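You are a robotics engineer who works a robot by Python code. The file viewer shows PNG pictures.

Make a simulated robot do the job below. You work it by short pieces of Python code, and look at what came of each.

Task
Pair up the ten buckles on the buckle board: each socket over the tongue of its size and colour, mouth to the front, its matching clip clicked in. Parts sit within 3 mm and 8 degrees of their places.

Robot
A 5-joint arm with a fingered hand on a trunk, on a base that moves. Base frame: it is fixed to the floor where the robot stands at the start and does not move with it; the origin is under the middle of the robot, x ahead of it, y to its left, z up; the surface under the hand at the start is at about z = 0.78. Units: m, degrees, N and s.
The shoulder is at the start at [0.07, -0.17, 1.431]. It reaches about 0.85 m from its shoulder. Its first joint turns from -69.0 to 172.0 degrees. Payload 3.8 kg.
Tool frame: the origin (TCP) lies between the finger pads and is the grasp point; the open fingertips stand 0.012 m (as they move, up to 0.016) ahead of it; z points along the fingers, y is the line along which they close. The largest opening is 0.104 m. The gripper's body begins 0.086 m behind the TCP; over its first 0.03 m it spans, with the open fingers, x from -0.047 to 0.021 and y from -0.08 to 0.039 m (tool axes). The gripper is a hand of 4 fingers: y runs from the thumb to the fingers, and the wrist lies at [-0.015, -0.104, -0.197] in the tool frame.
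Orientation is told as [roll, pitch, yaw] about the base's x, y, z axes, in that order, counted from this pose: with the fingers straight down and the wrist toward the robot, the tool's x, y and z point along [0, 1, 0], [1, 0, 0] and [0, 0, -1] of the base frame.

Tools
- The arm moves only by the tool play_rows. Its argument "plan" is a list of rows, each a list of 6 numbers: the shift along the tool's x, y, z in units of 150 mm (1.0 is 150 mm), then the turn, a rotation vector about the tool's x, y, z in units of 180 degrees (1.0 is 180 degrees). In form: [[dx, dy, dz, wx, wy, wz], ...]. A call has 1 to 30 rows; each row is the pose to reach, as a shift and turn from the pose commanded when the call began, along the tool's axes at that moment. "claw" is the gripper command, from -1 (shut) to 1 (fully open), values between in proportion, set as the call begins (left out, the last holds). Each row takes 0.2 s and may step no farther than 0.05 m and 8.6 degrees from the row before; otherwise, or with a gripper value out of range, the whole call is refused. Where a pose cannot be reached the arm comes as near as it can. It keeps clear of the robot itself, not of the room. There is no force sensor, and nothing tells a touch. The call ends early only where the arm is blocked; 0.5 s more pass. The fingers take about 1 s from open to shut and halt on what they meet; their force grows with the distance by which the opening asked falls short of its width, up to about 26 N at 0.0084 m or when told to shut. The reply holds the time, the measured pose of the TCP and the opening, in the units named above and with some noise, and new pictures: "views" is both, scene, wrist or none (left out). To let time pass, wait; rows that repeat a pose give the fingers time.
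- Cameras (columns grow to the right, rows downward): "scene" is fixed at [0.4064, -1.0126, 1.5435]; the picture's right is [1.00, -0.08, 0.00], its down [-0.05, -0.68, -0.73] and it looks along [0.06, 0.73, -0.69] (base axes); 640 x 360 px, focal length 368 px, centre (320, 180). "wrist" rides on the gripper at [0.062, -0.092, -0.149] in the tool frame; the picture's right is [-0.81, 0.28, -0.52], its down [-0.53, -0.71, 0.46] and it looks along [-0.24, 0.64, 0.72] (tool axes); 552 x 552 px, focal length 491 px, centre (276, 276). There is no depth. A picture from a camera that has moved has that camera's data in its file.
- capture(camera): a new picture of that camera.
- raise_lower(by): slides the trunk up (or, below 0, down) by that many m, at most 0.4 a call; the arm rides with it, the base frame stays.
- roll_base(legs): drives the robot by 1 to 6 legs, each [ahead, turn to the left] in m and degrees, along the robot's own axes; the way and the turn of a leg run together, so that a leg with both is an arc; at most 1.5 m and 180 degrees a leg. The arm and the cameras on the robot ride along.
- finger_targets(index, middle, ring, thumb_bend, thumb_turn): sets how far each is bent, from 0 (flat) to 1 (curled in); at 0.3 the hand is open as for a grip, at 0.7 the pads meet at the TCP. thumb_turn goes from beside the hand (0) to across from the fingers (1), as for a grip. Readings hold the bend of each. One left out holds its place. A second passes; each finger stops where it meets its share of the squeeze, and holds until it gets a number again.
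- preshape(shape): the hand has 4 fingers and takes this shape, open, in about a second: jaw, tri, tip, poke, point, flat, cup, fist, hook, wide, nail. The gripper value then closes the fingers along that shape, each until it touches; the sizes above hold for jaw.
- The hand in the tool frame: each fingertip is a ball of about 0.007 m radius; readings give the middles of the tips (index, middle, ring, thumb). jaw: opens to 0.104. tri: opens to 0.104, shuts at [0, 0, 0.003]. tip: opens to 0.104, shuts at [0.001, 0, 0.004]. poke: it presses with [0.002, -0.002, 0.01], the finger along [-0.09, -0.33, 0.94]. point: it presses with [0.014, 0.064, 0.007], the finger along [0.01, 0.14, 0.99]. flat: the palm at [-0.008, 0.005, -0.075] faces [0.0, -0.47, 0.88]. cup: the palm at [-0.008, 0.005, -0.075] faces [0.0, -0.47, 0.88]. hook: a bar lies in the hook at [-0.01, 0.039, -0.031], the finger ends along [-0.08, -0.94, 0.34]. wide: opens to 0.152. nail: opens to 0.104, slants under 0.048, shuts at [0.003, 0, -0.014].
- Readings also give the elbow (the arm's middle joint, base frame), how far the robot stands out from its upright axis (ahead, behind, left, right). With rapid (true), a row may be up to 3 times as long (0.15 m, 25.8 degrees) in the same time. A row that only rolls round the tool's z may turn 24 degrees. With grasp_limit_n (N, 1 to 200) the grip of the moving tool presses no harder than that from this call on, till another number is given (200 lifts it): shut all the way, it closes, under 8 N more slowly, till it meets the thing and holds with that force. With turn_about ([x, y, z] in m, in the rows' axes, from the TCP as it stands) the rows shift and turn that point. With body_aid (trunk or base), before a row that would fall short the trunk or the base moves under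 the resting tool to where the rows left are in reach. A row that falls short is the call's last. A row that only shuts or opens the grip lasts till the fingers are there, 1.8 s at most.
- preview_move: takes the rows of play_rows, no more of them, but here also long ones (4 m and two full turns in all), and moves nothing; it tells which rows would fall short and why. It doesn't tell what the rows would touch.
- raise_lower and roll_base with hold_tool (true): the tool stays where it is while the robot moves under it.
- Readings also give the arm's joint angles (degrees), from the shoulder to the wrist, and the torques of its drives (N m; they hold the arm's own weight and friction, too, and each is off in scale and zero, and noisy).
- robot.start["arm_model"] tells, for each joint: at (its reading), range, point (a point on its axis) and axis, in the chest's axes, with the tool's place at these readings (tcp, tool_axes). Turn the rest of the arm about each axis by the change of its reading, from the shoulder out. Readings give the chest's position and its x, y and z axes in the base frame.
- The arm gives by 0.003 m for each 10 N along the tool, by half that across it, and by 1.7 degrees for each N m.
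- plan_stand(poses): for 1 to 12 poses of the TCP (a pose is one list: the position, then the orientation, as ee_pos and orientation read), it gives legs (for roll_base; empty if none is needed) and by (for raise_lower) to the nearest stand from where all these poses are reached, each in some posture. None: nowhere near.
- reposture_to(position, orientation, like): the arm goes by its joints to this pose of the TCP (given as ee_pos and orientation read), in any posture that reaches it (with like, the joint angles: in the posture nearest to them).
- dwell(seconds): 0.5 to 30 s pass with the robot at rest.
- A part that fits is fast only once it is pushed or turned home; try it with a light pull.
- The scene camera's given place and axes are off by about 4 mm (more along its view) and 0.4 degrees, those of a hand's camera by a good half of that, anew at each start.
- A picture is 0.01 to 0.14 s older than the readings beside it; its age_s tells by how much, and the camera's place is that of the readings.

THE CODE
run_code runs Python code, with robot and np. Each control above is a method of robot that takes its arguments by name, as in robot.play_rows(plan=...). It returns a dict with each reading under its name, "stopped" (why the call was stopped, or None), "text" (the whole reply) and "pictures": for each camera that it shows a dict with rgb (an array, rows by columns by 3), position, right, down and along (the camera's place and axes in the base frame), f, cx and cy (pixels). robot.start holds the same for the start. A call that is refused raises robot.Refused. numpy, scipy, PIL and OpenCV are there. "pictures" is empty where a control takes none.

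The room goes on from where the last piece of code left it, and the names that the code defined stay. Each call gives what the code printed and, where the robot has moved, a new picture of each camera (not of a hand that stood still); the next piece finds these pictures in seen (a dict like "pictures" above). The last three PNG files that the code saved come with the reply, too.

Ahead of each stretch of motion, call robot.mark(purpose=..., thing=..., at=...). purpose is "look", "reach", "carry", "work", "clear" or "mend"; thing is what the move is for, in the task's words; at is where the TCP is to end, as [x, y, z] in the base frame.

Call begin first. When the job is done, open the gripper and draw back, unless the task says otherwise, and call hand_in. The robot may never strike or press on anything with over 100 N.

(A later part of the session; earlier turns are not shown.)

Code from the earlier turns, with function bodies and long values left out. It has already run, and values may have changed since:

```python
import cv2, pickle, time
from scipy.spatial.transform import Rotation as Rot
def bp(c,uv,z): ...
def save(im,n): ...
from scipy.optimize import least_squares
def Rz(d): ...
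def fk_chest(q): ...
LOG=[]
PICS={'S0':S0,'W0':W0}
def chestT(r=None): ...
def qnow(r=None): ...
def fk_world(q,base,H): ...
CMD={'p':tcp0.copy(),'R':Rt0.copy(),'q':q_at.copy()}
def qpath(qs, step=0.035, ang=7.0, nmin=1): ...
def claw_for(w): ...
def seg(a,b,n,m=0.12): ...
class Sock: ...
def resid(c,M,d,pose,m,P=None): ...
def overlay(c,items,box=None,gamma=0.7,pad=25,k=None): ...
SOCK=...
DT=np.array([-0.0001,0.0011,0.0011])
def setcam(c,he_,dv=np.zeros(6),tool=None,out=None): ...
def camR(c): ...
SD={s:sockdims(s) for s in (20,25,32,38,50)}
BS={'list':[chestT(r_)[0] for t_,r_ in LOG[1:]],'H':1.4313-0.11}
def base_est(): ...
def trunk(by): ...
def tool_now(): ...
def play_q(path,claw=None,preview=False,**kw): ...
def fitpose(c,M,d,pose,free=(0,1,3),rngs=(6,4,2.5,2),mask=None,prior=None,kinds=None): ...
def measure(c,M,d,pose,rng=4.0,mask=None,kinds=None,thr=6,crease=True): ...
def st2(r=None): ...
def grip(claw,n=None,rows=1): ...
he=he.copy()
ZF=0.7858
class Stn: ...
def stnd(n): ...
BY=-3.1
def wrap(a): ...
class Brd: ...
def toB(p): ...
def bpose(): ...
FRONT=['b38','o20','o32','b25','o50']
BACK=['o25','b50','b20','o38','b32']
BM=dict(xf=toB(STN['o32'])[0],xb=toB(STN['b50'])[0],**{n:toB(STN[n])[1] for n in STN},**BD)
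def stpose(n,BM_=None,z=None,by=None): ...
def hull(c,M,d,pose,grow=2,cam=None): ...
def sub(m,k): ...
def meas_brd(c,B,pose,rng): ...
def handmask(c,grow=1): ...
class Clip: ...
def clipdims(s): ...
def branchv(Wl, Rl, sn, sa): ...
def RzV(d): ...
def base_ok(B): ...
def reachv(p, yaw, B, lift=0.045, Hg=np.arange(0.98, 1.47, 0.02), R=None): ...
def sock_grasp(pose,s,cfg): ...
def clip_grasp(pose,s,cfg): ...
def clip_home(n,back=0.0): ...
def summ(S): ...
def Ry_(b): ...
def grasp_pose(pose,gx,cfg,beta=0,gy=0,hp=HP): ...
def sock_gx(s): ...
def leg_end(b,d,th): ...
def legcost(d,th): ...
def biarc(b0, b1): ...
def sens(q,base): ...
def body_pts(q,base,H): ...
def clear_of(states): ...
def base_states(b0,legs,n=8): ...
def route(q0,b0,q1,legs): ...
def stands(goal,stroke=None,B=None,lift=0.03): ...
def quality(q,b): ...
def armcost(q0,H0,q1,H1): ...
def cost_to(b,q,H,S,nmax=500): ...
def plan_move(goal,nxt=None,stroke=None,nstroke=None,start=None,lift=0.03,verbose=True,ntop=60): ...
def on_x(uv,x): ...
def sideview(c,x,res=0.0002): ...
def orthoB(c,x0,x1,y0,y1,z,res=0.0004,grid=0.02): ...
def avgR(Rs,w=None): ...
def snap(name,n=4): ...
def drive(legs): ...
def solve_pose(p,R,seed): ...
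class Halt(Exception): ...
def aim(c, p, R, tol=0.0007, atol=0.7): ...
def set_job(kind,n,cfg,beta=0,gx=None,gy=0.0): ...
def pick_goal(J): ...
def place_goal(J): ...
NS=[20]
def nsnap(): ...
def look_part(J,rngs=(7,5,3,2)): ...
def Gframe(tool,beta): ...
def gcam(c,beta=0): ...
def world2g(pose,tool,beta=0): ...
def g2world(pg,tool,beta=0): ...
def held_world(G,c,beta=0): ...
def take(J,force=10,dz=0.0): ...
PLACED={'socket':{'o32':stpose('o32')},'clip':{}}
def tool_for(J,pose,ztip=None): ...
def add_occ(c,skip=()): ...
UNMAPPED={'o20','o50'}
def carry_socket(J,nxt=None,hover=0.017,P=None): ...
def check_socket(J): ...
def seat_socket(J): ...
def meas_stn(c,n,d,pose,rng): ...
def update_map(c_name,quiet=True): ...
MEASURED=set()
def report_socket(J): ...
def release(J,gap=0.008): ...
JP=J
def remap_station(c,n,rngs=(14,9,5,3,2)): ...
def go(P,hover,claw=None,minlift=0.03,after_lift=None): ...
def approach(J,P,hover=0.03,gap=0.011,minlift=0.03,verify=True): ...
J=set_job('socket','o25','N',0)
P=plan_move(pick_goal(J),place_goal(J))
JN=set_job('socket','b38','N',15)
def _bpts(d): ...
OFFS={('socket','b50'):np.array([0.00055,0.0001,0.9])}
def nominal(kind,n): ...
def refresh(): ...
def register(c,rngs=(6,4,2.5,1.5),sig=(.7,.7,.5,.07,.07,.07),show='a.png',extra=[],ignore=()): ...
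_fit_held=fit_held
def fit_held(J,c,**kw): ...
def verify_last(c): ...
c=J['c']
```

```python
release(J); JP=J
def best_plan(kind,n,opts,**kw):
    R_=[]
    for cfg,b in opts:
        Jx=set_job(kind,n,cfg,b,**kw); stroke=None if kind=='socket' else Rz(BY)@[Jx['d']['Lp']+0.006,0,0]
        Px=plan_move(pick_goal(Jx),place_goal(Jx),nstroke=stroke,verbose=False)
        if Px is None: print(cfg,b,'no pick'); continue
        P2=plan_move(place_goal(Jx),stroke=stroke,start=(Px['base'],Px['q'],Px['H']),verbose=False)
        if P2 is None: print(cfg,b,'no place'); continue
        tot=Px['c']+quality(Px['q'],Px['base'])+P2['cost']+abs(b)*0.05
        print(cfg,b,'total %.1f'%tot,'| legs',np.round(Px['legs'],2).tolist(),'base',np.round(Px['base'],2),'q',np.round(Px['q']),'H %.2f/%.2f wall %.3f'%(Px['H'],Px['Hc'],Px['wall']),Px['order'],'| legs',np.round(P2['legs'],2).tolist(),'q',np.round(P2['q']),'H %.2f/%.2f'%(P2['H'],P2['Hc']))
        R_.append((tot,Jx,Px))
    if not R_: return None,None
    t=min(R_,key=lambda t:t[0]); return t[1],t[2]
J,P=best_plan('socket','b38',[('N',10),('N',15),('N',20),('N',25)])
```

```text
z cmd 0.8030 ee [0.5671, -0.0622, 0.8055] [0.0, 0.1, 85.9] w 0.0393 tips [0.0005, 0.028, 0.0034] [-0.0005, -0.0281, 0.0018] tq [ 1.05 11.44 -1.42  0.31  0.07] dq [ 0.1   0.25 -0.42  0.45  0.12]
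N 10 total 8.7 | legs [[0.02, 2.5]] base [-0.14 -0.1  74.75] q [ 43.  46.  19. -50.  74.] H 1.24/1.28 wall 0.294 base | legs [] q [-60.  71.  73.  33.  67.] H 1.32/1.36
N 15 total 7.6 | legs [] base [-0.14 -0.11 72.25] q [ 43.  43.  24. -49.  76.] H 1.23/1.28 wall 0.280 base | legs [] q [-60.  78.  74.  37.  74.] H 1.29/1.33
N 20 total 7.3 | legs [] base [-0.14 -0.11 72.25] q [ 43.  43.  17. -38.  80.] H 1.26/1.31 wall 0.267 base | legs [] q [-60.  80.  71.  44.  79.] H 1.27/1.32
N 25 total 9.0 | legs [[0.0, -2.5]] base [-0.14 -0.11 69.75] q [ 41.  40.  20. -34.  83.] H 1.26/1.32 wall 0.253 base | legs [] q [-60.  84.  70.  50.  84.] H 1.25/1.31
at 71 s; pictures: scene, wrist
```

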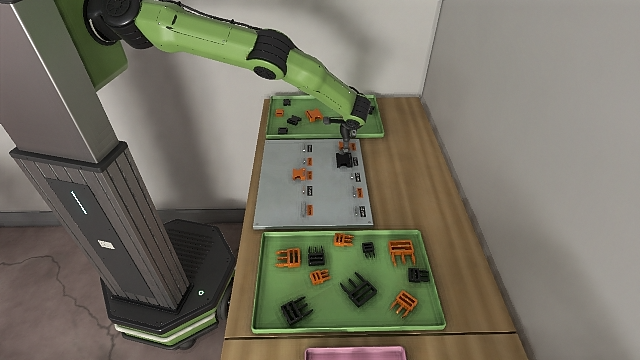

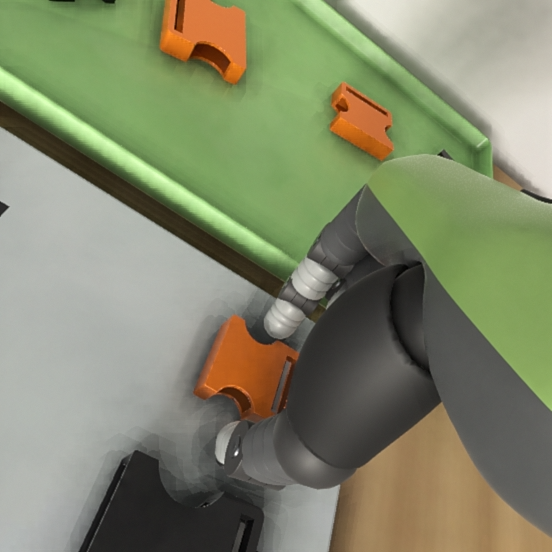

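```python
cV=PICS['V26']; print([k for k in PICS if k.startswith('V')])
for k in [k for k in PICS if k.startswith('V')]: print(k,np.round(PICS[k]['tool'][0],3))
def draw_rect(im,pts,x1,y1,res,col=(255,0,0)):
    cv2.polylines(im,[np.int32([[(y1-p[1])/res,(x1-p[0])/res] for p in pts])],True,col,1)
ims=[]
for z in (ZF+0.0115,0.803):
    ims.append(orthoB(cV,0.62,0.74,0.08,0.28,z,0.0003,0.01))
save(np.hstack(ims),'a.png')
d=SD[38]
Jx,Px=best_plan('socket','b38',[('M',b) for b in (-30,-20,-10,0,10,20)],gx=(d['Lr']-d['Lf'])/2)
```

```text
['V21', 'V22', 'V23', 'V24', 'V25', 'V26', 'V27', 'V28', 'V29']
V21 [0.579 0.071 0.829]
V22 [0.58  0.075 0.796]
V23 [ 0.558 -0.139  0.823]
V24 [ 0.558 -0.137  0.805]
V25 [ 0.558 -0.137  0.934]
V26 [0.659 0.067 0.829]
V27 [0.657 0.065 0.796]
V28 [ 0.57  -0.061  0.824]
V29 [ 0.567 -0.062  0.805]
M -30 total 11.2 | legs [[0.09, 10.0]] base [-0.12 -0.03 82.25] q [-56.  90.  64.  -8.  85.] H 1.20/1.27 wall 0.273 base | legs [[-0.32, 0.0]] q [-57.  98.  65.  64.   5.] H 1.18/1.26
M -20 total 11.1 | legs [[0.1, 7.5]] base [-0.12 -0.01 79.75] q [-56.  91.  60.   6.  91.] H 1.20/1.26 wall 0.270 base | legs [[-0.3, 0.0]] q [-63. 105.  64.  67.  11.] H 1.18/1.25
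M -10 total 11.4 | legs [[0.1, 0.0]] base [-0.11 -0.01 72.25] q [-56. 103.  58.  19. 103.] H 1.14/1.26 wall 0.266 base | legs [[-0.14, -25.0]] q [-63. 138.  70.  75.  14.] H 1.10/1.19
M 0 total 13.4 | legs [[0.1, 0.0]] base [-0.11 -0.01 72.25] q [-54. 103.  48.  38. 109.] H 1.10/1.26 wall 0.262 base | legs [[-0.23, 0.0], [-0.0, -14.43]] q [-63. 140.  60.  85.  30.] H 1.05/1.14
M 10 total 18.0 | legs [[0.09, -20.0], [0.02, 25.51]] base [-0.09 -0.01 77.77] q [-52.  94.  39.  51. 110.] H 1.11/1.26 wall 0.258 base | legs [[-0.34, 15.0], [0.01, -22.97]] q [-63. 140.  63.  83.  45.] H 1.06/1.15
M 20 total 21.7 | legs [[0.13, -42.5], [0.01, 51.05]] base [-0.06 -0.01 80.81] q [-49.  88.  35.  61. 112.] H 1.12/1.26 wall 0.257 base | legs [[-0.21, 15.0], [-0.21, -13.25]] q [-63. 137.  54.  94.  59.] H 1.02/1.17
at 71 s; pictures: a.png
```

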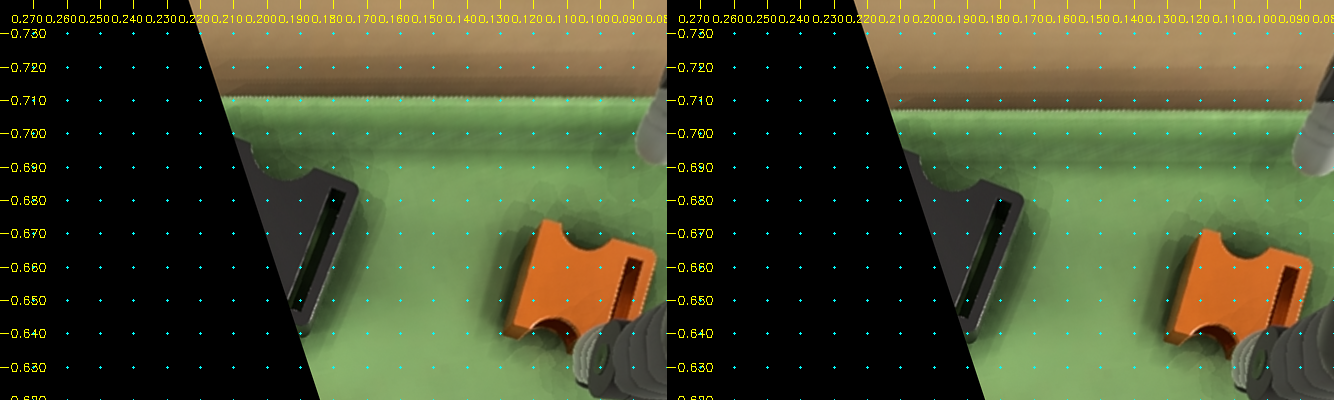

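```python
def pinch_w(J): return J['d']['W'] if J['cfg'] in 'NF' else J['d']['Lf']+J['d']['Lr']
def approach(J,P,hover=0.03,gap=0.011,minlift=0.03,verify=True):
    J['open']=pinch_w(J)+gap
    def al():
        if verify:
            try: verify_last(nsnap())
            except Exception as e: print('verify failed',e)
        robot.mark(purpose='reach',thing=J['name'],at=[float(x) for x in P['goal'][0]])
    go(P,hover,claw=claw_for(J['open']),minlift=minlift,after_lift=al)
    return look_part(J)
def release(J,gap=0.008):
    p=tool_now()[0]; robot.mark(purpose='clear',thing=J['name'],at=[float(p[0]),float(p[1]),float(p[2]+0.04)])
    r=grip(claw_for(pinch_w(J)+gap)); st2()
    PLACED[J['kind']][J['n']]=nominal(J['kind'],J['n']); J['db'].pop(J['n'],None)
p,m=fitpose(cV,Sock,SD[38],SOCK['b38'],rngs=(6,4,2)); print(p,SOCK['b38'],m['rms'],m['n']); SOCK['b38']=(p+SOCK['b38'])/2
J,P=best_plan('socket','b38',[('M',-25)],gx=(d['Lr']-d['Lf'])/2)
c=approach(J,P)
```

```text
[   0.6746    0.1472    0.7858 -114.063 ] [   0.6767    0.1473    0.7858 -114.3781] 0.3206537256629103 78
M -25 total 11.1 | legs [[0.09, 10.0]] base [-0.12 -0.03 82.25] q [-56.  90.  61.  -0.  89.] H 1.20/1.27 wall 0.271 base | legs [[-0.32, 0.0]] q [-59. 101.  64.  65.   9.] H 1.17/1.26
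register dv [ 0.23  0.74 -0.44 -0.02 -0.03  0.05] sd [0.25 0.21 0.35] rms 0.19 {'o25': 13, 'B': 30, 'sb50': 35}
CHECK orange 25 mm socket off mm [ 0.43 -0.32  0.  ] deg 0.1 rms 0.41 n 106
base [-0.1224 -0.0287 82.2183] miss [ 0.0005 -0.0016 -0.0359]
z cmd 0.8263 ee [0.6825, 0.1647, 0.8289] [-25.1, 0.0, 66.0] w 0.0517 tips [-0.0007, 0.0336, 0.0035] [-0.0005, -0.0342, 0.0033] tq [ 3.08 10.68 -1.68 -0.31 -0.01] dq [-0.09  0.31 -0.54  0.64  0.17]
fit [   0.6748    0.147     0.7858 -114.1384] moved mm [-0.8683 -0.2818] deg 0.1 rms 0.39 n 123 [0.0577 0.0398 0.1372]
at 77 s; pictures: scene, wrist, c.png, a.png
```

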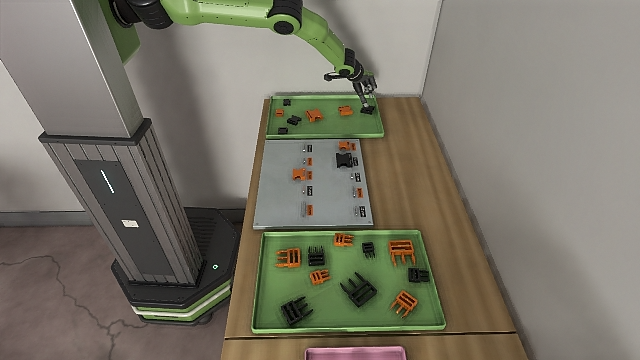

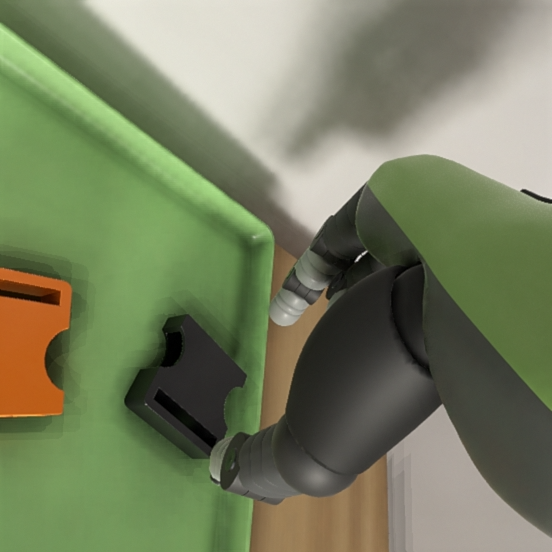

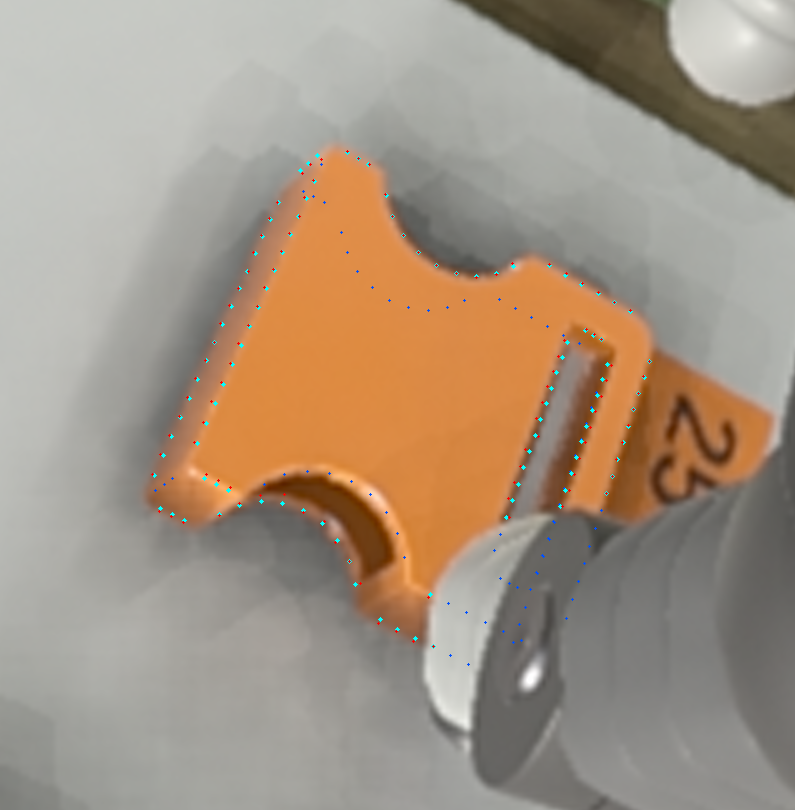

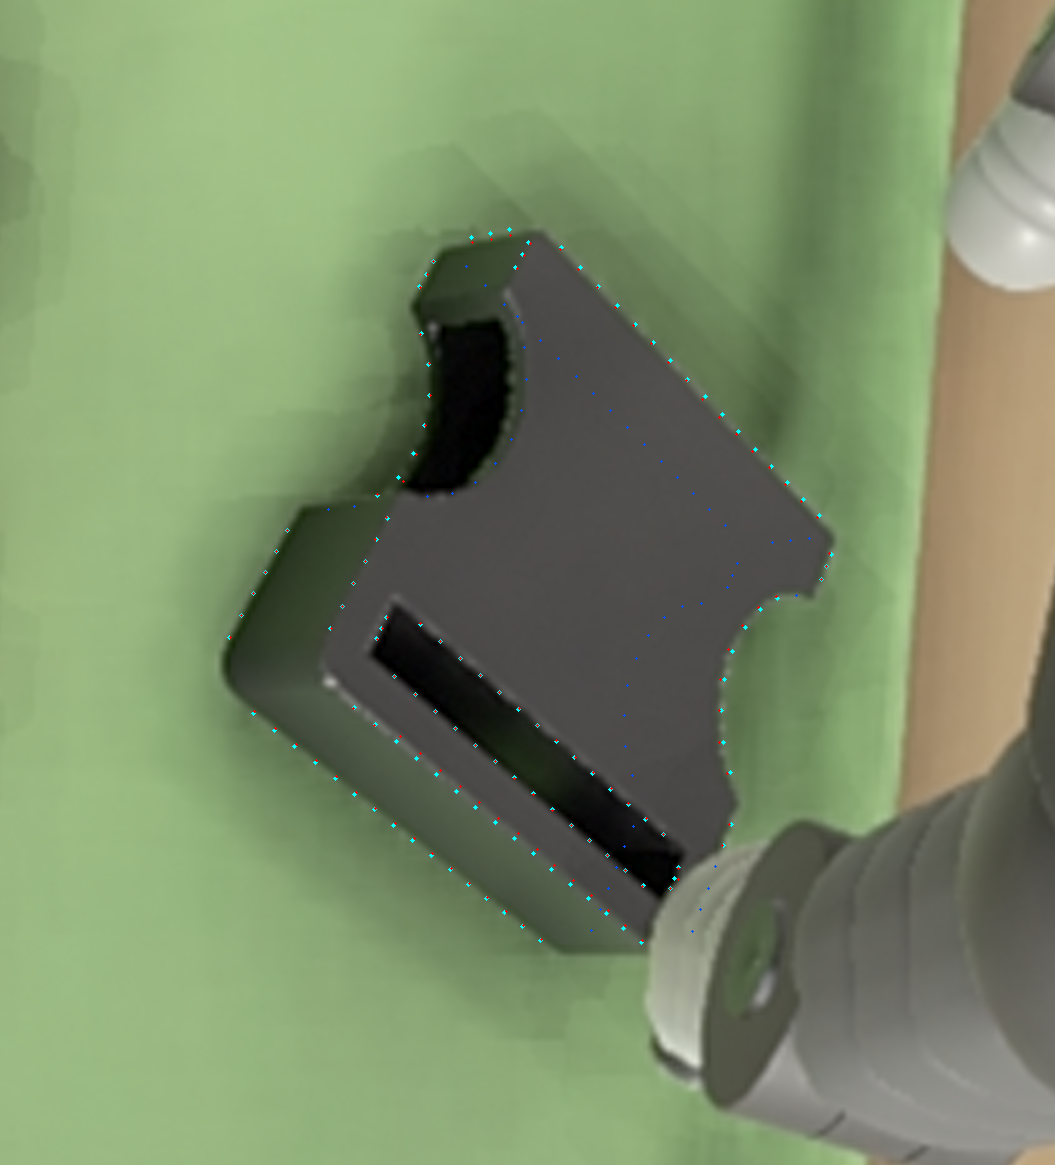

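```python
take(J)
```

```text
aim: shift mm [ -2.6641  -2.6536 -32.717 ] yaw -0.13 tilt [0.0049 0.0494]
!! joints off [ 0.0853  0.3928 -0.7346  0.9094  0.1257]
z cmd 0.7936 ee [0.6792, 0.1613, 0.7964] [-25.0, -0.2, 66.0] w 0.052 tips [-0.0007, 0.0336, 0.0035] [-0.0002, -0.0347, 0.003] tq [ 2.44 10.86 -1.55 -0.31  0.04] dq [ 0.19  0.19 -0.53  0.71 -0.17]
!! joints off [ 0.0853  0.1928 -0.5346  0.7094 -0.1743]
z cmd 0.7936 ee [0.6792, 0.1612, 0.7963] [-25.0, -0.2, 66.0] w 0.0371 tips [0.0001, 0.025, 0.0037] [0.0004, -0.0264, 0.0031] tq [ 2.84 10.6  -1.12 -0.14  0.01] dq [ 0.09  0.19 -0.53  0.71 -0.17]
expected [  1.5 -15.  -10.3] [-90.2  -0.   -0.1]
held mm [  1.7 -14.3 -10.3] deg [-90.1   0.1   2.8] rms 0.33 n 59 [0.33 0.33 0.41 0.33 0.46 0.29]
at 80 s; pictures: scene, wrist, b.png
```

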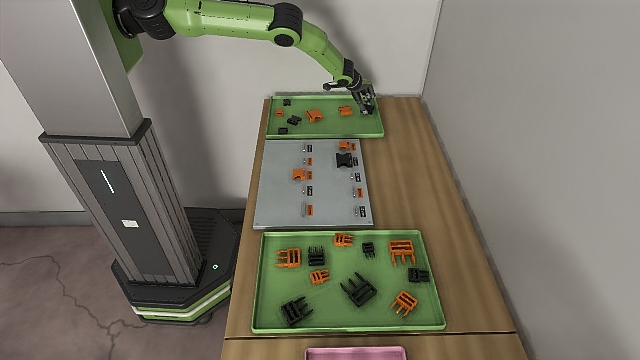

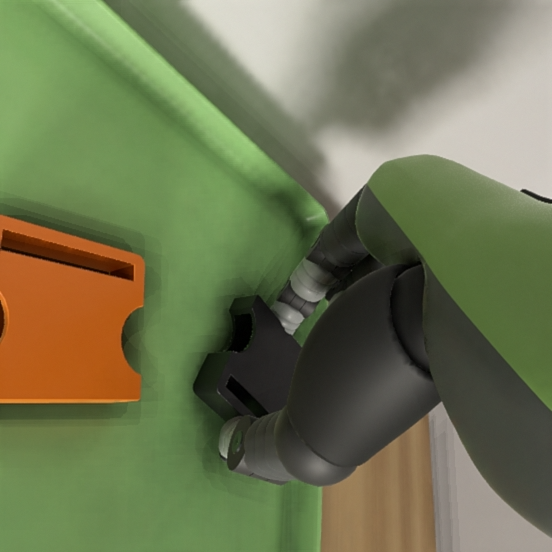

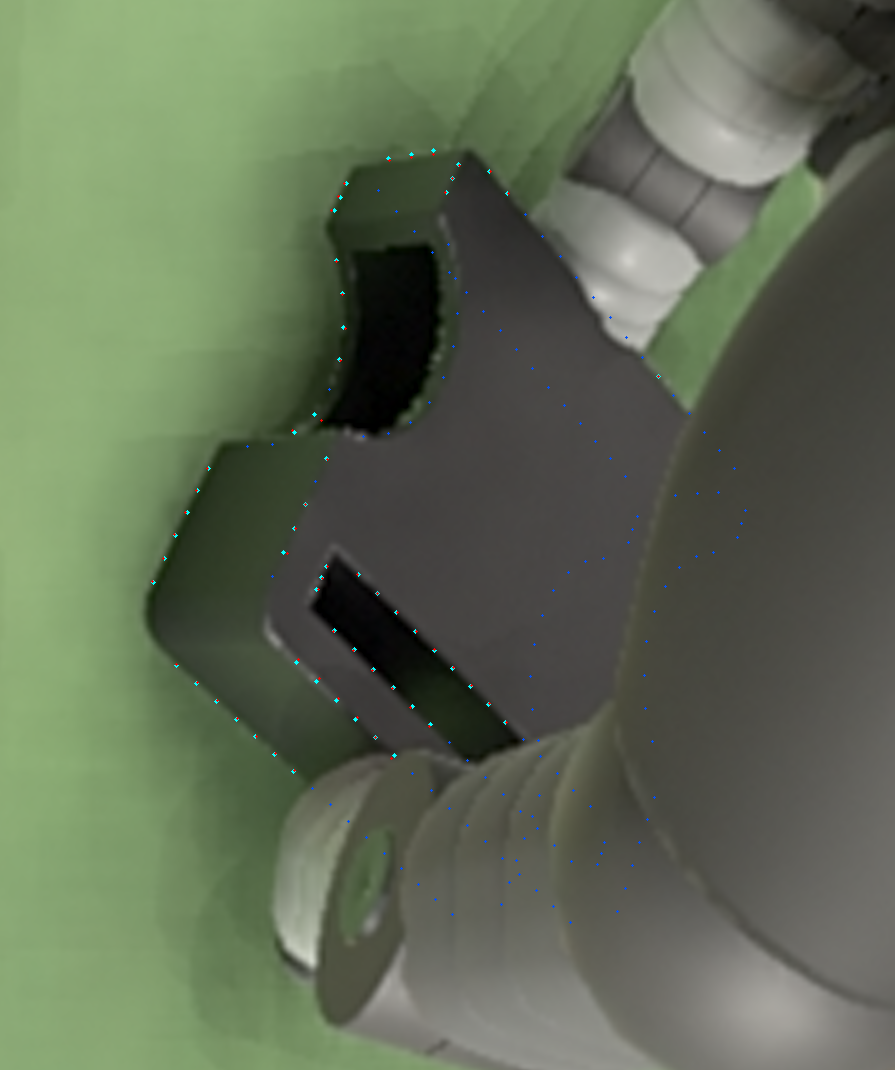

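```python
for tag,r in LOG[5:]:
    if 'qcmd' not in r: continue
    b,H=chestT(r); pq,Rq=fk_world(qnow(r),b,H); pc,Rc=fk_world(r['qcmd'],b,H); pe=np.array(r['ee_pos']); Rb=Rz(b[2])
    print('%-5s'%tag,'ee-fk(q)',np.round(Rb.T@(pe-pq-Rq@DT)*1e3,1),'fk(q)-cmd',np.round(Rb.T@(pq-pc)*1e3,1),'H-Hcmd %.1f'%((H-r['Hcmd'])*1e3),'rot',np.round(Rot.from_matrix(Rq@Rc.T).as_rotvec(degrees=True),1))
```

```text
rows  ee-fk(q) [-0.8  0.1 -0. ] fk(q)-cmd [-0.3 -0.8 -0.2] H-Hcmd 0.2 rot [ 0.  -0.  -0.1]
trunk ee-fk(q) [-0.6 -0.7  0.9] fk(q)-cmd [-0.2 -0.7 -0.2] H-Hcmd 0.0 rot [ 0.   0.  -0.1]
trunk ee-fk(q) [-0.6 -0.1  2.8] fk(q)-cmd [ 2.7 -1.2  2.1] H-Hcmd -1.2 rot [ 0.   0.  -0.1]
trunk ee-fk(q) [-0.3  0.8  0.5] fk(q)-cmd [ 0.2 -0.8  0.2] H-Hcmd -0.5 rot [ 0.  -0.  -0.1]
rows  ee-fk(q) [-0.4  0.7  0.4] fk(q)-cmd [ 0.3 -0.7  0.2] H-Hcmd -0.4 rot [ 0.   0.  -0.1]
trunk ee-fk(q) [-2.1 -0.6 -0. ] fk(q)-cmd [-0.3  0.1 -0.2] H-Hcmd -1.4 rot [ 0.   0.1 -0. ]
rows  ee-fk(q) [-1.9 -0.6  0.6] fk(q)-cmd [ 0.5 -0.6  0.5] H-Hcmd -1.5 rot [-0.2  0.2 -0.2]
rows  ee-fk(q) [-1.4 -1.5  1. ] fk(q)-cmd [1.3 0.1 0.7] H-Hcmd -1.5 rot [-0.2  0.2 -0.1]
trunk ee-fk(q) [ 0.9 -1.4 -0.1] fk(q)-cmd [ 0.5 -1.1  0.8] H-Hcmd -1.6 rot [-0.1  0.1 -0.1]
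rows  ee-fk(q) [-0.6  0.2 -0.3] fk(q)-cmd [ 0.6 -1.1  0.8] H-Hcmd -1.6 rot [-0.   0.2 -0.2]
trunk ee-fk(q) [-1.5 -0.4  2. ] fk(q)-cmd [ 0.2 -0.6  0.2] H-Hcmd -0.8 rot [-0.1  0.2 -0.3]
trunk ee-fk(q) [-1.5  0.7  0.7] fk(q)-cmd [-0.1 -1.   0.3] H-Hcmd -1.0 rot [-0.1  0.2 -0.3]
rows  ee-fk(q) [-2.  -0.2  0.8] fk(q)-cmd [ 0.3 -0.3  0.4] H-Hcmd -0.9 rot [-0.   0.2 -0.3]
trunk ee-fk(q) [-0.7 -0.3  2.4] fk(q)-cmd [ 0.5 -0.2  0.1] H-Hcmd -2.3 rot [-0.1  0.2 -0.3]
base  ee-fk(q) [-3.1  0.2  1.8] fk(q)-cmd [ 1.1 -0.6  0.4] H-Hcmd -2.1 rot [-0.1  0.1 -0.2]
rows  ee-fk(q) [-0.3 -0.8  1.5] fk(q)-cmd [ 0.4 -1.   1.4] H-Hcmd -1.5 rot [-0.2  0.1 -0.4]
trunk ee-fk(q) [-0.1 -1.6  0.2] fk(q)-cmd [ 1.1 -1.8  2.1] H-Hcmd -0.1 rot [-0.1 -0.1 -0.3]
rows  ee-fk(q) [-0.  -1.6 -0.2] fk(q)-cmd [ 1.  -1.5  1.7] H-Hcmd -0.1 rot [-0.1 -0.1 -0.1]
trunk ee-fk(q) [-0.8 -0.2  1.5] fk(q)-cmd [ 0.8 -1.5  2.2] H-Hcmd -0.8 rot [-0.1 -0.1 -0.1]
rows  ee-fk(q) [-0.6 -0.7  0.2] fk(q)-cmd [ 0.2 -1.3  1.4] H-Hcmd -0.8 rot [-0.1 -0.  -0.2]
trunk ee-fk(q) [-1.5  0.1  0.1] fk(q)-cmd [-0.2 -1.7  0.8] H-Hcmd -1.0 rot [-0.2 -0.1 -0.2]
base  ee-fk(q) [-0.2 -0.5 -0.8] fk(q)-cmd [ 0.3 -1.   1.1] H-Hcmd 0.3 rot [-0.1 -0.  -0.2]
rows  ee-fk(q) [-0.4 -1.   0.2] fk(q)-cmd [ 1.  -0.7  0.9] H-Hcmd -0.8 rot [-0.1  0.1 -0.3]
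trunk ee-fk(q) [-2.  -0.1  0.5] fk(q)-cmd [ 0.8 -1.2  1.2] H-Hcmd 0.2 rot [-0.1 -0.  -0.2]
rows  ee-fk(q) [-1.4 -2.3  0.7] fk(q)-cmd [ 1.2 -0.7  1. ] H-Hcmd 0.2 rot [-0.1  0.1 -0.4]
trunk ee-fk(q) [-0.4 -0.9  0.8] fk(q)-cmd [ 1.1 -1.2  1.3] H-Hcmd -0.3 rot [-0.1  0.  -0.3]
rows  ee-fk(q) [-0.8 -0.2  0.3] fk(q)-cmd [ 1.1 -1.5  1.2] H-Hcmd -0.2 rot [-0.1 -0.  -0.3]
trunk ee-fk(q) [-1.5  0.2 -0.3] fk(q)-cmd [ 0.5 -1.5  0.7] H-Hcmd -1.0 rot [-0.1  0.  -0.4]
base  ee-fk(q) [-0.3 -0.2 -1.3] fk(q)-cmd [ 1.  -0.7  1.4] H-Hcmd -0.4 rot [-0.  -0.1  0.1]
rows  ee-fk(q) [ 1.9  1.2 -0.6] fk(q)-cmd [ 1.  -0.8  2. ] H-Hcmd -0.4 rot [-0.  -0.2 -0.1]
trunk ee-fk(q) [-0.4  0.9  2.2] fk(q)-cmd [ 0.6 -1.   1.3] H-Hcmd -1.0 rot [ 0.1 -0.2 -0. ]
rows  ee-fk(q) [0.9 1.5 1.6] fk(q)-cmd [ 0.2 -1.2  0.8] H-Hcmd -0.9 rot [-0.1 -0.2  0.3]
trunk ee-fk(q) [-1.6  0.8  2.3] fk(q)-cmd [ 0.8 -0.5 -0.4] H-Hcmd 1.3 rot [ 0.1 -0.2  0.4]
rows  ee-fk(q) [-1.6  1.2  2. ] fk(q)-cmd [ 0.8 -0.5 -0.4] H-Hcmd 1.2 rot [ 0.1 -0.2  0.4]
trunk ee-fk(q) [-0.9  1.1  0.8] fk(q)-cmd [ 1.5 -0.2  0.6] H-Hcmd 0.5 rot [ 0.1 -0.2  0.4]
rows  ee-fk(q) [ 0.  -1.3  0.3] fk(q)-cmd [ 0.3 -1.8  2.4] H-Hcmd -0.9 rot [-0.2  0.   0.1]
trunk ee-fk(q) [-0.3 -0.   0.1] fk(q)-cmd [ 1.1 -1.7  2.6] H-Hcmd 0.1 rot [ 0.  -0.   0.1]
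rows  ee-fk(q) [-1.4 -0.1 -0.4] fk(q)-cmd [ 1.8 -1.8  2.4] H-Hcmd 0.1 rot [ 0.  -0.2  0.1]
trunk ee-fk(q) [-0.7 -2.   0.7] fk(q)-cmd [ 1.6 -1.7  2.7] H-Hcmd -0.5 rot [ 0.1 -0.   0. ]
rows  ee-fk(q) [-1.  -1.6  0.3] fk(q)-cmd [ 1.6 -1.8  2.7] H-Hcmd -0.5 rot [ 0.1 -0.1  0.1]
trunk ee-fk(q) [-0.5 -0.6  0.2] fk(q)-cmd [ 0.6 -2.1  2.6] H-Hcmd -1.6 rot [-0.  0.  0.]
base  ee-fk(q) [-0.5  0.6  0.3] fk(q)-cmd [ 0.9 -1.3  2.5] H-Hcmd -0.8 rot [-0.   0.1  0.1]
rows  ee-fk(q) [-1.2  0.1 -0.6] fk(q)-cmd [ 1.3 -2.2  2.7] H-Hcmd -0.5 rot [ 0.  -0.   0.1]
trunk ee-fk(q) [ 0.5 -0.1  0. ] fk(q)-cmd [ 1.4 -1.9  2.6] H-Hcmd -0.0 rot [-0.  -0.   0.2]
rows  ee-fk(q) [ 0.7  2.8 -1. ] fk(q)-cmd [ 3.  -2.6  4.1] H-Hcmd -1.4 rot [ 0.1 -0.   0.3]
trunk ee-fk(q) [-1.3  0.3 -0.4] fk(q)-cmd [ 2.2 -1.8  2.9] H-Hcmd 0.3 rot [ 0.1 -0.1  0.4]
rows  ee-fk(q) [-0.6  0.4 -0.1] fk(q)-cmd [ 1.5 -1.8  2.5] H-Hcmd 0.3 rot [-0.  -0.   0.4]
at 80 s; pictures: none, as the robot has not moved
```

```python
def sync():
    Q=[]
    for tag,r in LOG[::-1][:4]:
        if 'qcmd' not in r or np.abs(r['qcmd']-CMD['q']).max()>1e-9: break
        Q.append(qnow(r))
    Q=[q for q in Q if np.abs(q-Q[0]).max()<0.35]
    if not Q: return
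    q=np.mean(Q,0); p,R,_,_=fk_chest(q); CMD.update(q=q,p=p,R=R)
def go(P,hover,claw=None,minlift=0.03,after_lift=None):
    Hl=min(1.487,max(P['Hc'],BS['H']+minlift,P['H']+hover)); by=Hl-BS['H']
    while by>1e-4:
        s_=min(by,0.4); r=trunk(s_); by-=s_
        if r['stopped']: raise Halt
    if after_lift: after_lift()
    def arm(q):
        sync(); path=qpath([q]); pv=play_q(path[:30],preview=True)
        if 'would fall short' in pv: print(pv['text']); raise Halt
        r=play_q(path,claw=claw)
        if r['stopped'] or np.abs(qnow()-CMD['q']).max()>2: raise Halt
    if P['order']=='arm': arm(P['q'])
    if P['legs']:
        r=drive(P['legs']); print('base',base_est(),'miss',base_est()-P['base'])
        if r['stopped']: raise Halt
    q,H=solve_pose(*P['goal'],np.r_[P['q'],P['H']])
    if P['order']=='base': arm(q)
    elif np.abs(q-CMD['q']).max()>1.0: play_q(qpath([q]))
    z=tool_now()[0][2]; by=P['goal'][0][2]+hover-z
    if by<0 or z<P['goal'][0][2]+hover-0.012:
        by=min(by,1.487-BS['H'])
        while abs(by)>1e-4:
            s_=np.clip(by,-0.4,0.4); r=trunk(s_); by-=s_
    st2()
JN=set_job('socket','o20','N',0)
carry_socket(J,pick_goal(JN))
```

```text
cost 12.0 (4.9) legs [[-0.285, 0.0]] base [-0.1611 -0.3103 82.2306] q [-61.4  98.4  65.2  64.2   5.5] H 1.197 Hc 1.267 base wall 0.270 sens [array([-0.812, -0.64 ]), np.float64(-0.002), np.float64(4.242)]
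base [-0.1611 -0.3087 82.1259] miss [-0.      0.0016 -0.1047]
z cmd 0.8214 ee [0.4193, -0.0591, 0.8219] [-24.9, -0.2, 176.8] w 0.0348 tips [0.0001, 0.025, 0.0037] [-0.0004, -0.0256, 0.0026] tq [ 3.72  8.28 -0.99  0.54  0.  ] dq [ 0.13  0.09 -0.27  0.38  0.35]
held mm [  2.1 -14.2 -10. ] deg [-90.2  -0.1   1.5] rms 0.45 n 62 [0.34 0.33 0.41 0.34 0.43 0.33]
register dv [-0.96  0.8   0.06 -0.02  0.11  0.06] sd [0.09 0.17 0.21] rms 0.29 {'b38': 72, 'o20': 53, 'B': 31}
slot - tongue mm [ 0.69  2.86 18.55] deg -0.10
at 88 s; pictures: scene, wrist, b.png, a.png
```

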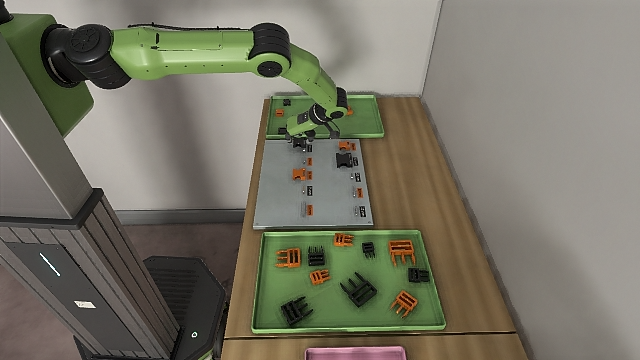

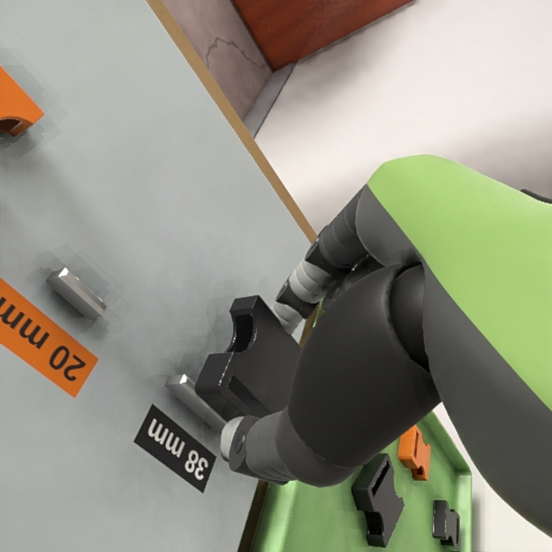

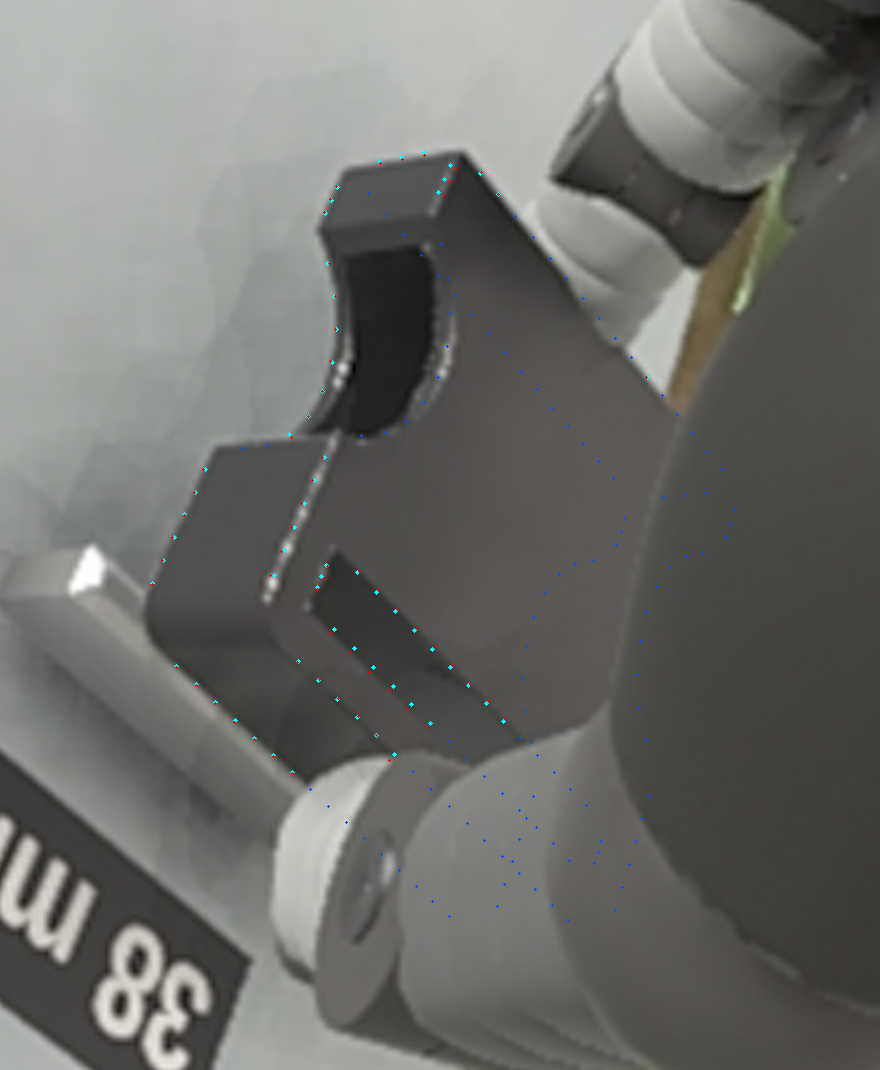

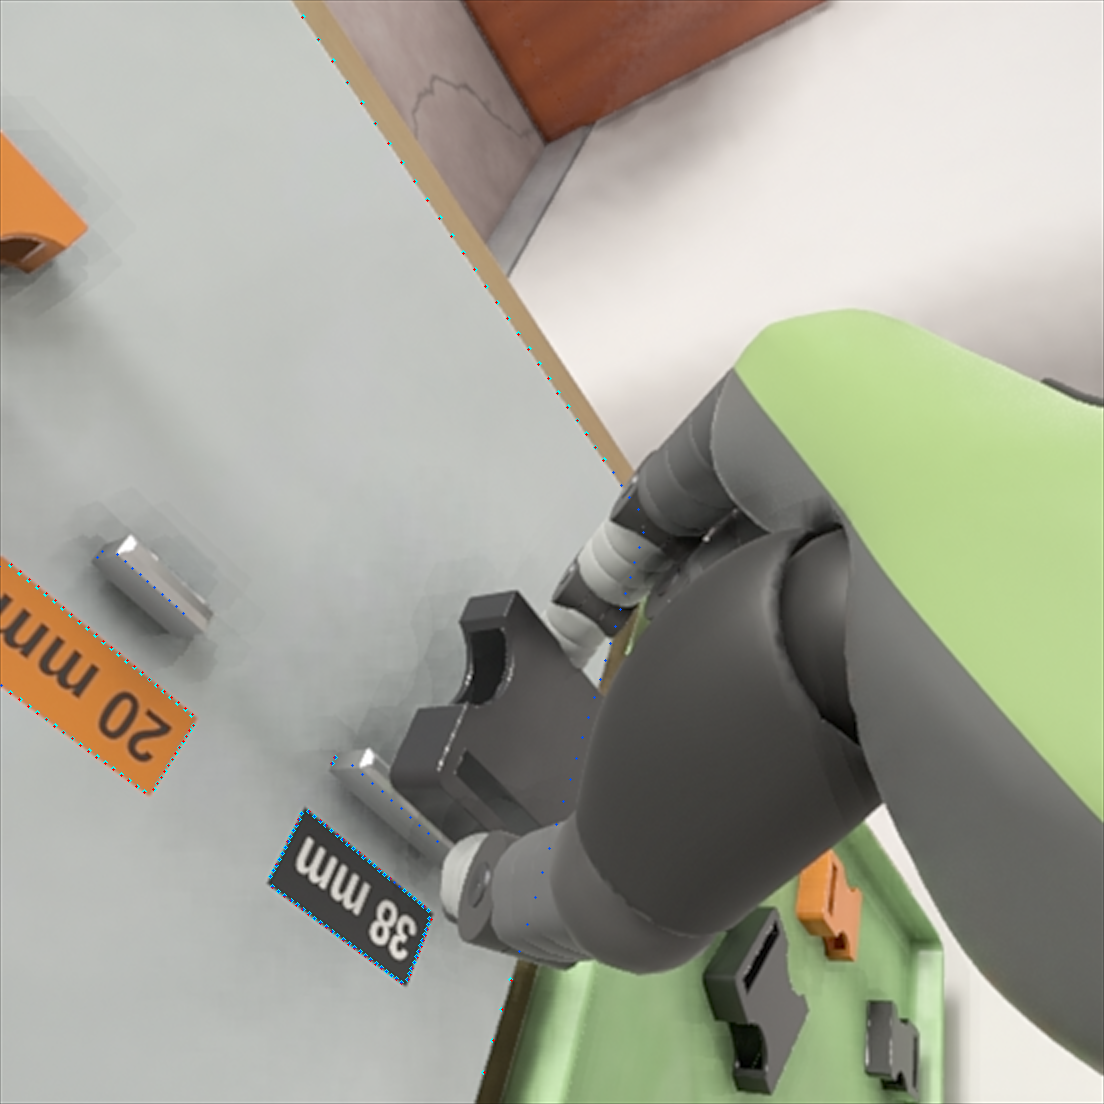

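```python
c=J['c']; print('skirting foot',[toB(p) for p in bp(c,np.array([[245.,119],[271,74]]),0.0)])
ms=update_map('V%d'%NS[0]); fit_held(J,c,show=None,rngs=(2,)); register(c,show=None); report_socket(J)
seat_socket(J)
```

```text
skirting foot [array([-0.981 ,  0.3236]), array([-1.3276,  0.3176])]
he [-0.4966 -2.4787 -7.166  -0.0993 -0.0988 -0.3167] z 0.7937 +- 0.42 yaw -3.35 0.11 {'lw': 39.6, 'lh': 14.7, 'lo': 18.2, 't': 4.0, 'dl': -0.75, 'Ht': 8.0} rms 0.23383270617660137
V33 [-0.3868  0.3963 -0.3233 -0.0255  0.1802  0.0684] {'b38': 72, 'o20': 52, 'B': 31}
{'xf': (434.3, 0.5), 'xb': (580.0, 0.6), 'x0': (301.4, 0.6), 'x1': (621.4, 0.6), 'y1': (14.7, 0.9), 'b38': (-34.6, 0.9), 'o20': (-101.7, 0.9), 'o32': (-166.2, 0.8), 'b25': (-232.8, 0.8), 'o50': (-307.0, 10.0), 'o25': (-28.0, 0.9), 'b50': (-103.7, 0.8), 'b20': (-177.0, 0.8), 'o38': (-244.2, 0.8), 'b32': (-317.0, 0.9)}
held mm [  2.5 -14.3  -9.7] deg [-90.3  -0.    1.4] rms 0.45 n 61 [0.34 0.33 0.41 0.34 0.43 0.32]
register dv [-0.32  0.24 -0.12 -0.02  0.08  0.03] sd [0.09 0.16 0.19] rms 0.17 {'b38': 72, 'o20': 53, 'B': 31}
slot - tongue mm [ 0.77  2.82 18.56] deg -0.18
aim: shift mm [ -0.9275  -2.816  -17.5057] yaw 0.18 tilt [0. 0.]
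z cmd 0.8039 ee [0.4167, -0.0628, 0.804] [-25.0, -0.3, 176.8] w 0.034 tips [0.0001, 0.025, 0.0037] [-0.0004, -0.0256, 0.0026] tq [ 2.91  7.72 -0.73  0.55  0.08] dq [ 0.13 -0.1  -0.11  0.18  0.34]
held mm [  2.9 -15.   -9.1] deg [-90.2   3.2   1. ] rms 0.58 n 58 [0.58 0.59 0.76 0.43 0.55 0.45]
register dv [-0.59  0.68 -0.18 -0.01  0.13  0.04] sd [0.08 0.12 0.14] rms 0.24 {'b38': 46, 'o20': 72, 'B': 26}
change in hand [ 0.4 -0.7  0.6  0.2  3.2 -0.4] slot - tongue mm [-0.3   0.51  1.17] deg 0.04
at 90 s; pictures: scene, wrist, b.png
```

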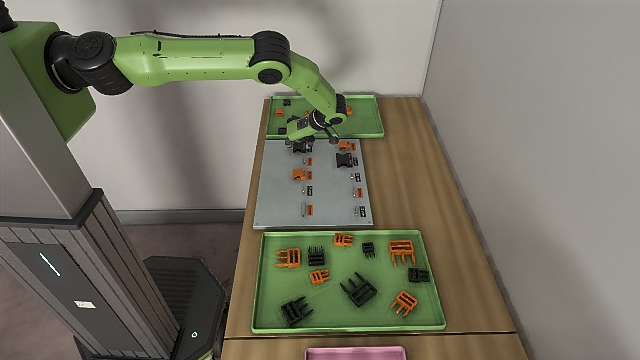

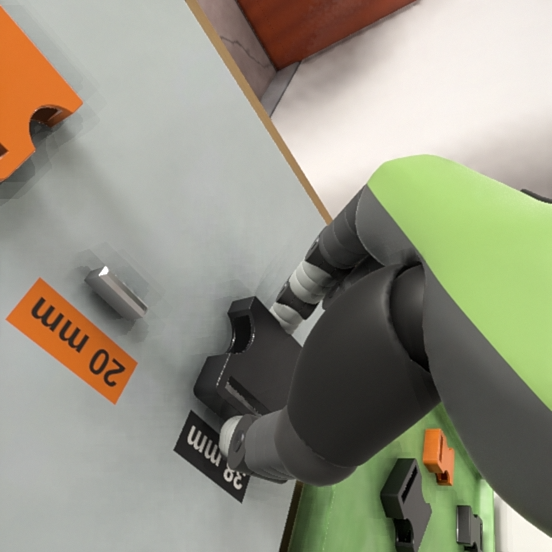

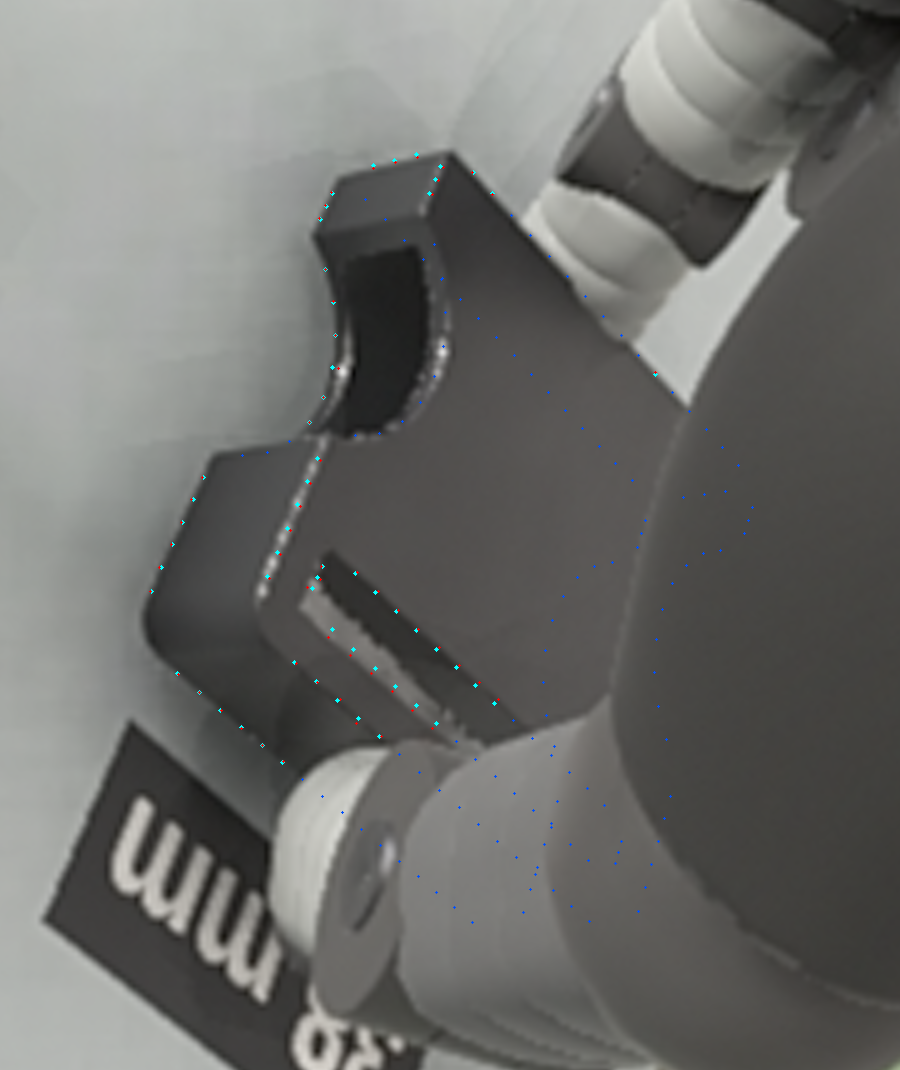

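```python
release(J); JP=J
OPT={'b25':[('N',0),('N',-15),('N',-25)],'o20':[('N',0),('N',15)],'b32':[('N',0),('N',15)],'b20':[('N',-25),('N',-30)],'o50':[('N',25),('N',30),('F',0),('F',15)],'o38':[('F',0),('F',15),('F',25)]}
RES={}
for n in OPT:
    print(n); RES[n]=best_plan('socket',n,OPT[n])
```

```text
z cmd 0.8039 ee [0.4162, -0.0631, 0.8048] [-24.9, -0.2, 177.2] w 0.051 tips [0.0006, 0.0328, 0.0046] [-0.0003, -0.0321, 0.0034] tq [ 3.63  8.99 -0.77  0.57  0.09] dq [-0.07  0.   -0.21  0.38  0.04]
b25
N 0 total 7.6 | legs [] base [-0.16 -0.31 82.17] q [-62. 125.  64.  73.  40.] H 1.10/1.24 wall 0.137 base | legs [[0.0, -40.0]] q [-46. 120. 104.  15.  85.] H 1.13/1.16
N -15 total 6.9 | legs [] base [-0.16 -0.31 82.17] q [-57. 115.  73.  60.  28.] H 1.13/1.24 wall 0.111 base | legs [[0.0, -37.5]] q [-47. 110. 114.  -8.  69.] H 1.16/1.21
N -25 total 7.3 | legs [] base [-0.16 -0.31 82.17] q [-53. 108.  77.  54.  19.] H 1.14/1.24 wall 0.108 base | legs [[0.0, -35.0]] q [-46.  98. 119. -22.  53.] H 1.18/1.23
o20
N 0 total 10.2 | legs [[-0.02, 22.5]] base [ -0.16  -0.32 104.67] q [ 11.  37.  45. -66.  99.] H 1.39/1.43 wall 0.278 base | legs [] q [-44.  47.  41.  34.  61.] H 1.42/1.49
N 15 total 10.5 | legs [[0.0, 10.0]] base [-0.16 -0.31 92.17] q [  4.  39.  86. -82. 103.] H 1.27/1.31 wall 0.236 base | legs [] q [-55.  67.  58.  41.  80.] H 1.32/1.39
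b32
N 0 total 13.5 | legs [[-0.08, 22.5]] base [ -0.16  -0.38 104.67] q [ 32.  42.  22. -76. 109.] H 1.32/1.36 wall 0.263 base | legs [[-0.18, -5.0]] q [-50.  63.  39.  42.  73.] H 1.32/1.39
N 15 total 16.3 | legs [[0.0, 7.5]] base [-0.16 -0.31 89.67] q [ 10.  40.  81. -98. 120.] H 1.24/1.30 wall 0.227 base | legs [[0.0, -25.0]] q [-56.  94.  33.  81.  85.] H 1.10/1.31
b20
N -25 total 8.4 | legs [[0.22, 2.5]] base [-0.13 -0.08 84.67] q [-58. 103.  77.  53.  10.] H 1.19/1.24 wall 0.301 base | legs [[0.0, -40.0]] q [-47.  91.  78.  20.  44.] H 1.21/1.25
N -30 total 8.6 | legs [[0.2, 7.5]] base [-0.15 -0.11 89.67] q [-56.  95.  71.  57.   7.] H 1.19/1.24 wall 0.300 base | legs [[0.0, -42.5]] q [-44.  87.  81.  14.  39.] H 1.21/1.26
o50
N 25 total 15.6 | legs [[0.0, 22.5]] base [ -0.16  -0.31 104.67] q [ 30.  48.  22. -82. 150.] H 1.27/1.32 wall 0.283 arm | legs [[-0.08, -2.5]] q [-56.  47.  29.  74.  74.] H 1.32/1.45
N 30 total 16.2 | legs [[-0.02, 27.5]] base [ -0.16  -0.32 109.67] q [ 28.  50.  16. -77. 155.] H 1.28/1.33 wall 0.277 arm | legs [[-0.08, -7.5]] q [-57.  49.  29.  78.  79.] H 1.31/1.43
F 0 total 11.9 | legs [[0.2, 0.0]] base [-0.13 -0.11 82.17] q [-55.  91.  71.  33.  71.] H 1.23/1.26 wall 0.235 base | legs [[0.0, -47.5]] q [ -0.  31.  77. -99. 122.] H 1.37/1.40
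F 15 total 13.6 | legs [[0.22, 0.0]] base [-0.13 -0.09 82.17] q [-58.  93.  60.  56.  81.] H 1.19/1.24 wall 0.241 base | legs [[0.0, -47.5]] q [-14.  37.  94. -95. 137.] H 1.34/1.38
o38
F 0 total 10.4 | legs [[0.08, -2.5]] base [-0.15 -0.23 79.67] q [ 47.  40.  18. -45.  47.] H 1.25/1.30 wall 0.270 base | legs [[-0.08, -15.0]] q [ 40.  43.  16. -87. 121.] H 1.30/1.33
F 15 total 11.7 | legs [[0.04, -17.5]] base [-0.15 -0.27 64.67] q [ 60.  26.  14. -39.  44.] H 1.20/1.31 wall 0.240 base | legs [] q [ 21.  37.  26. -72. 141.] H 1.40/1.44
F 25 total 12.8 | legs [[0.24, -2.5]] base [-0.12 -0.07 79.67] q [-53.  87.  78. -16. 158.] H 1.22/1.28 wall 0.249 base | legs [[0.0, -40.0]] q [  2.  43.  83. -94. 136.] H 1.26/1.30
at 91 s; pictures: scene, wrist
```

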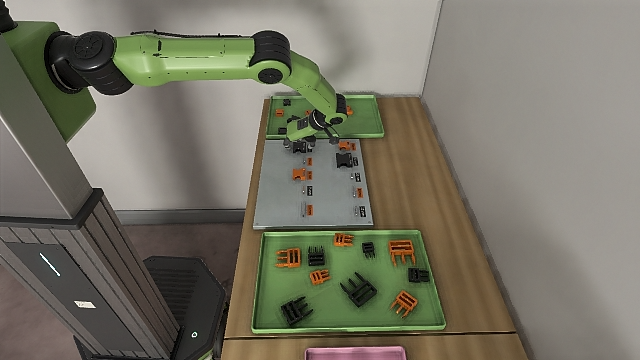

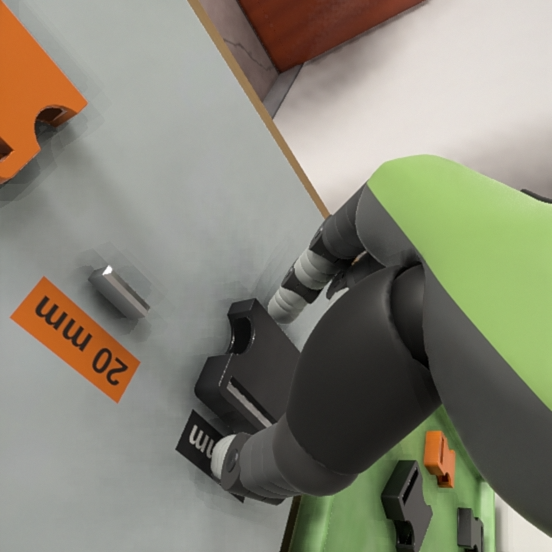

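```python
J,P=RES['b25']; c=approach(J,P,gap=0.010)
```

```text
register dv [ 0.46 -0.36 -0.98 -0.04  0.03  0.05] sd [0.08 0.17 0.21] rms 0.17 {'b38': 51, 'o20': 37, 'B': 44}
CHECK black 38 mm socket off mm [-0.05  0.2   0.  ] deg -0.1 rms 0.40 n 125
z cmd 0.8266 ee [0.3595, 0.0449, 0.8264] [-15.3, 0.1, 176.6] w 0.0427 tips [-0.0001, 0.0289, 0.003] [0.001, -0.029, 0.003] tq [ 8.17  8.27 -1.17  0.45  0.  ] dq [ 0.    0.09  0.17 -0.2  -0.13]
fit [ 0.3625  0.0565  0.7858 87.005 ] moved mm [2.1201 0.4356] deg 0.6 rms 0.33 n 111 [0.0727 0.0443 0.2394]
at 96 s; pictures: scene, wrist, c.png, a.png
```

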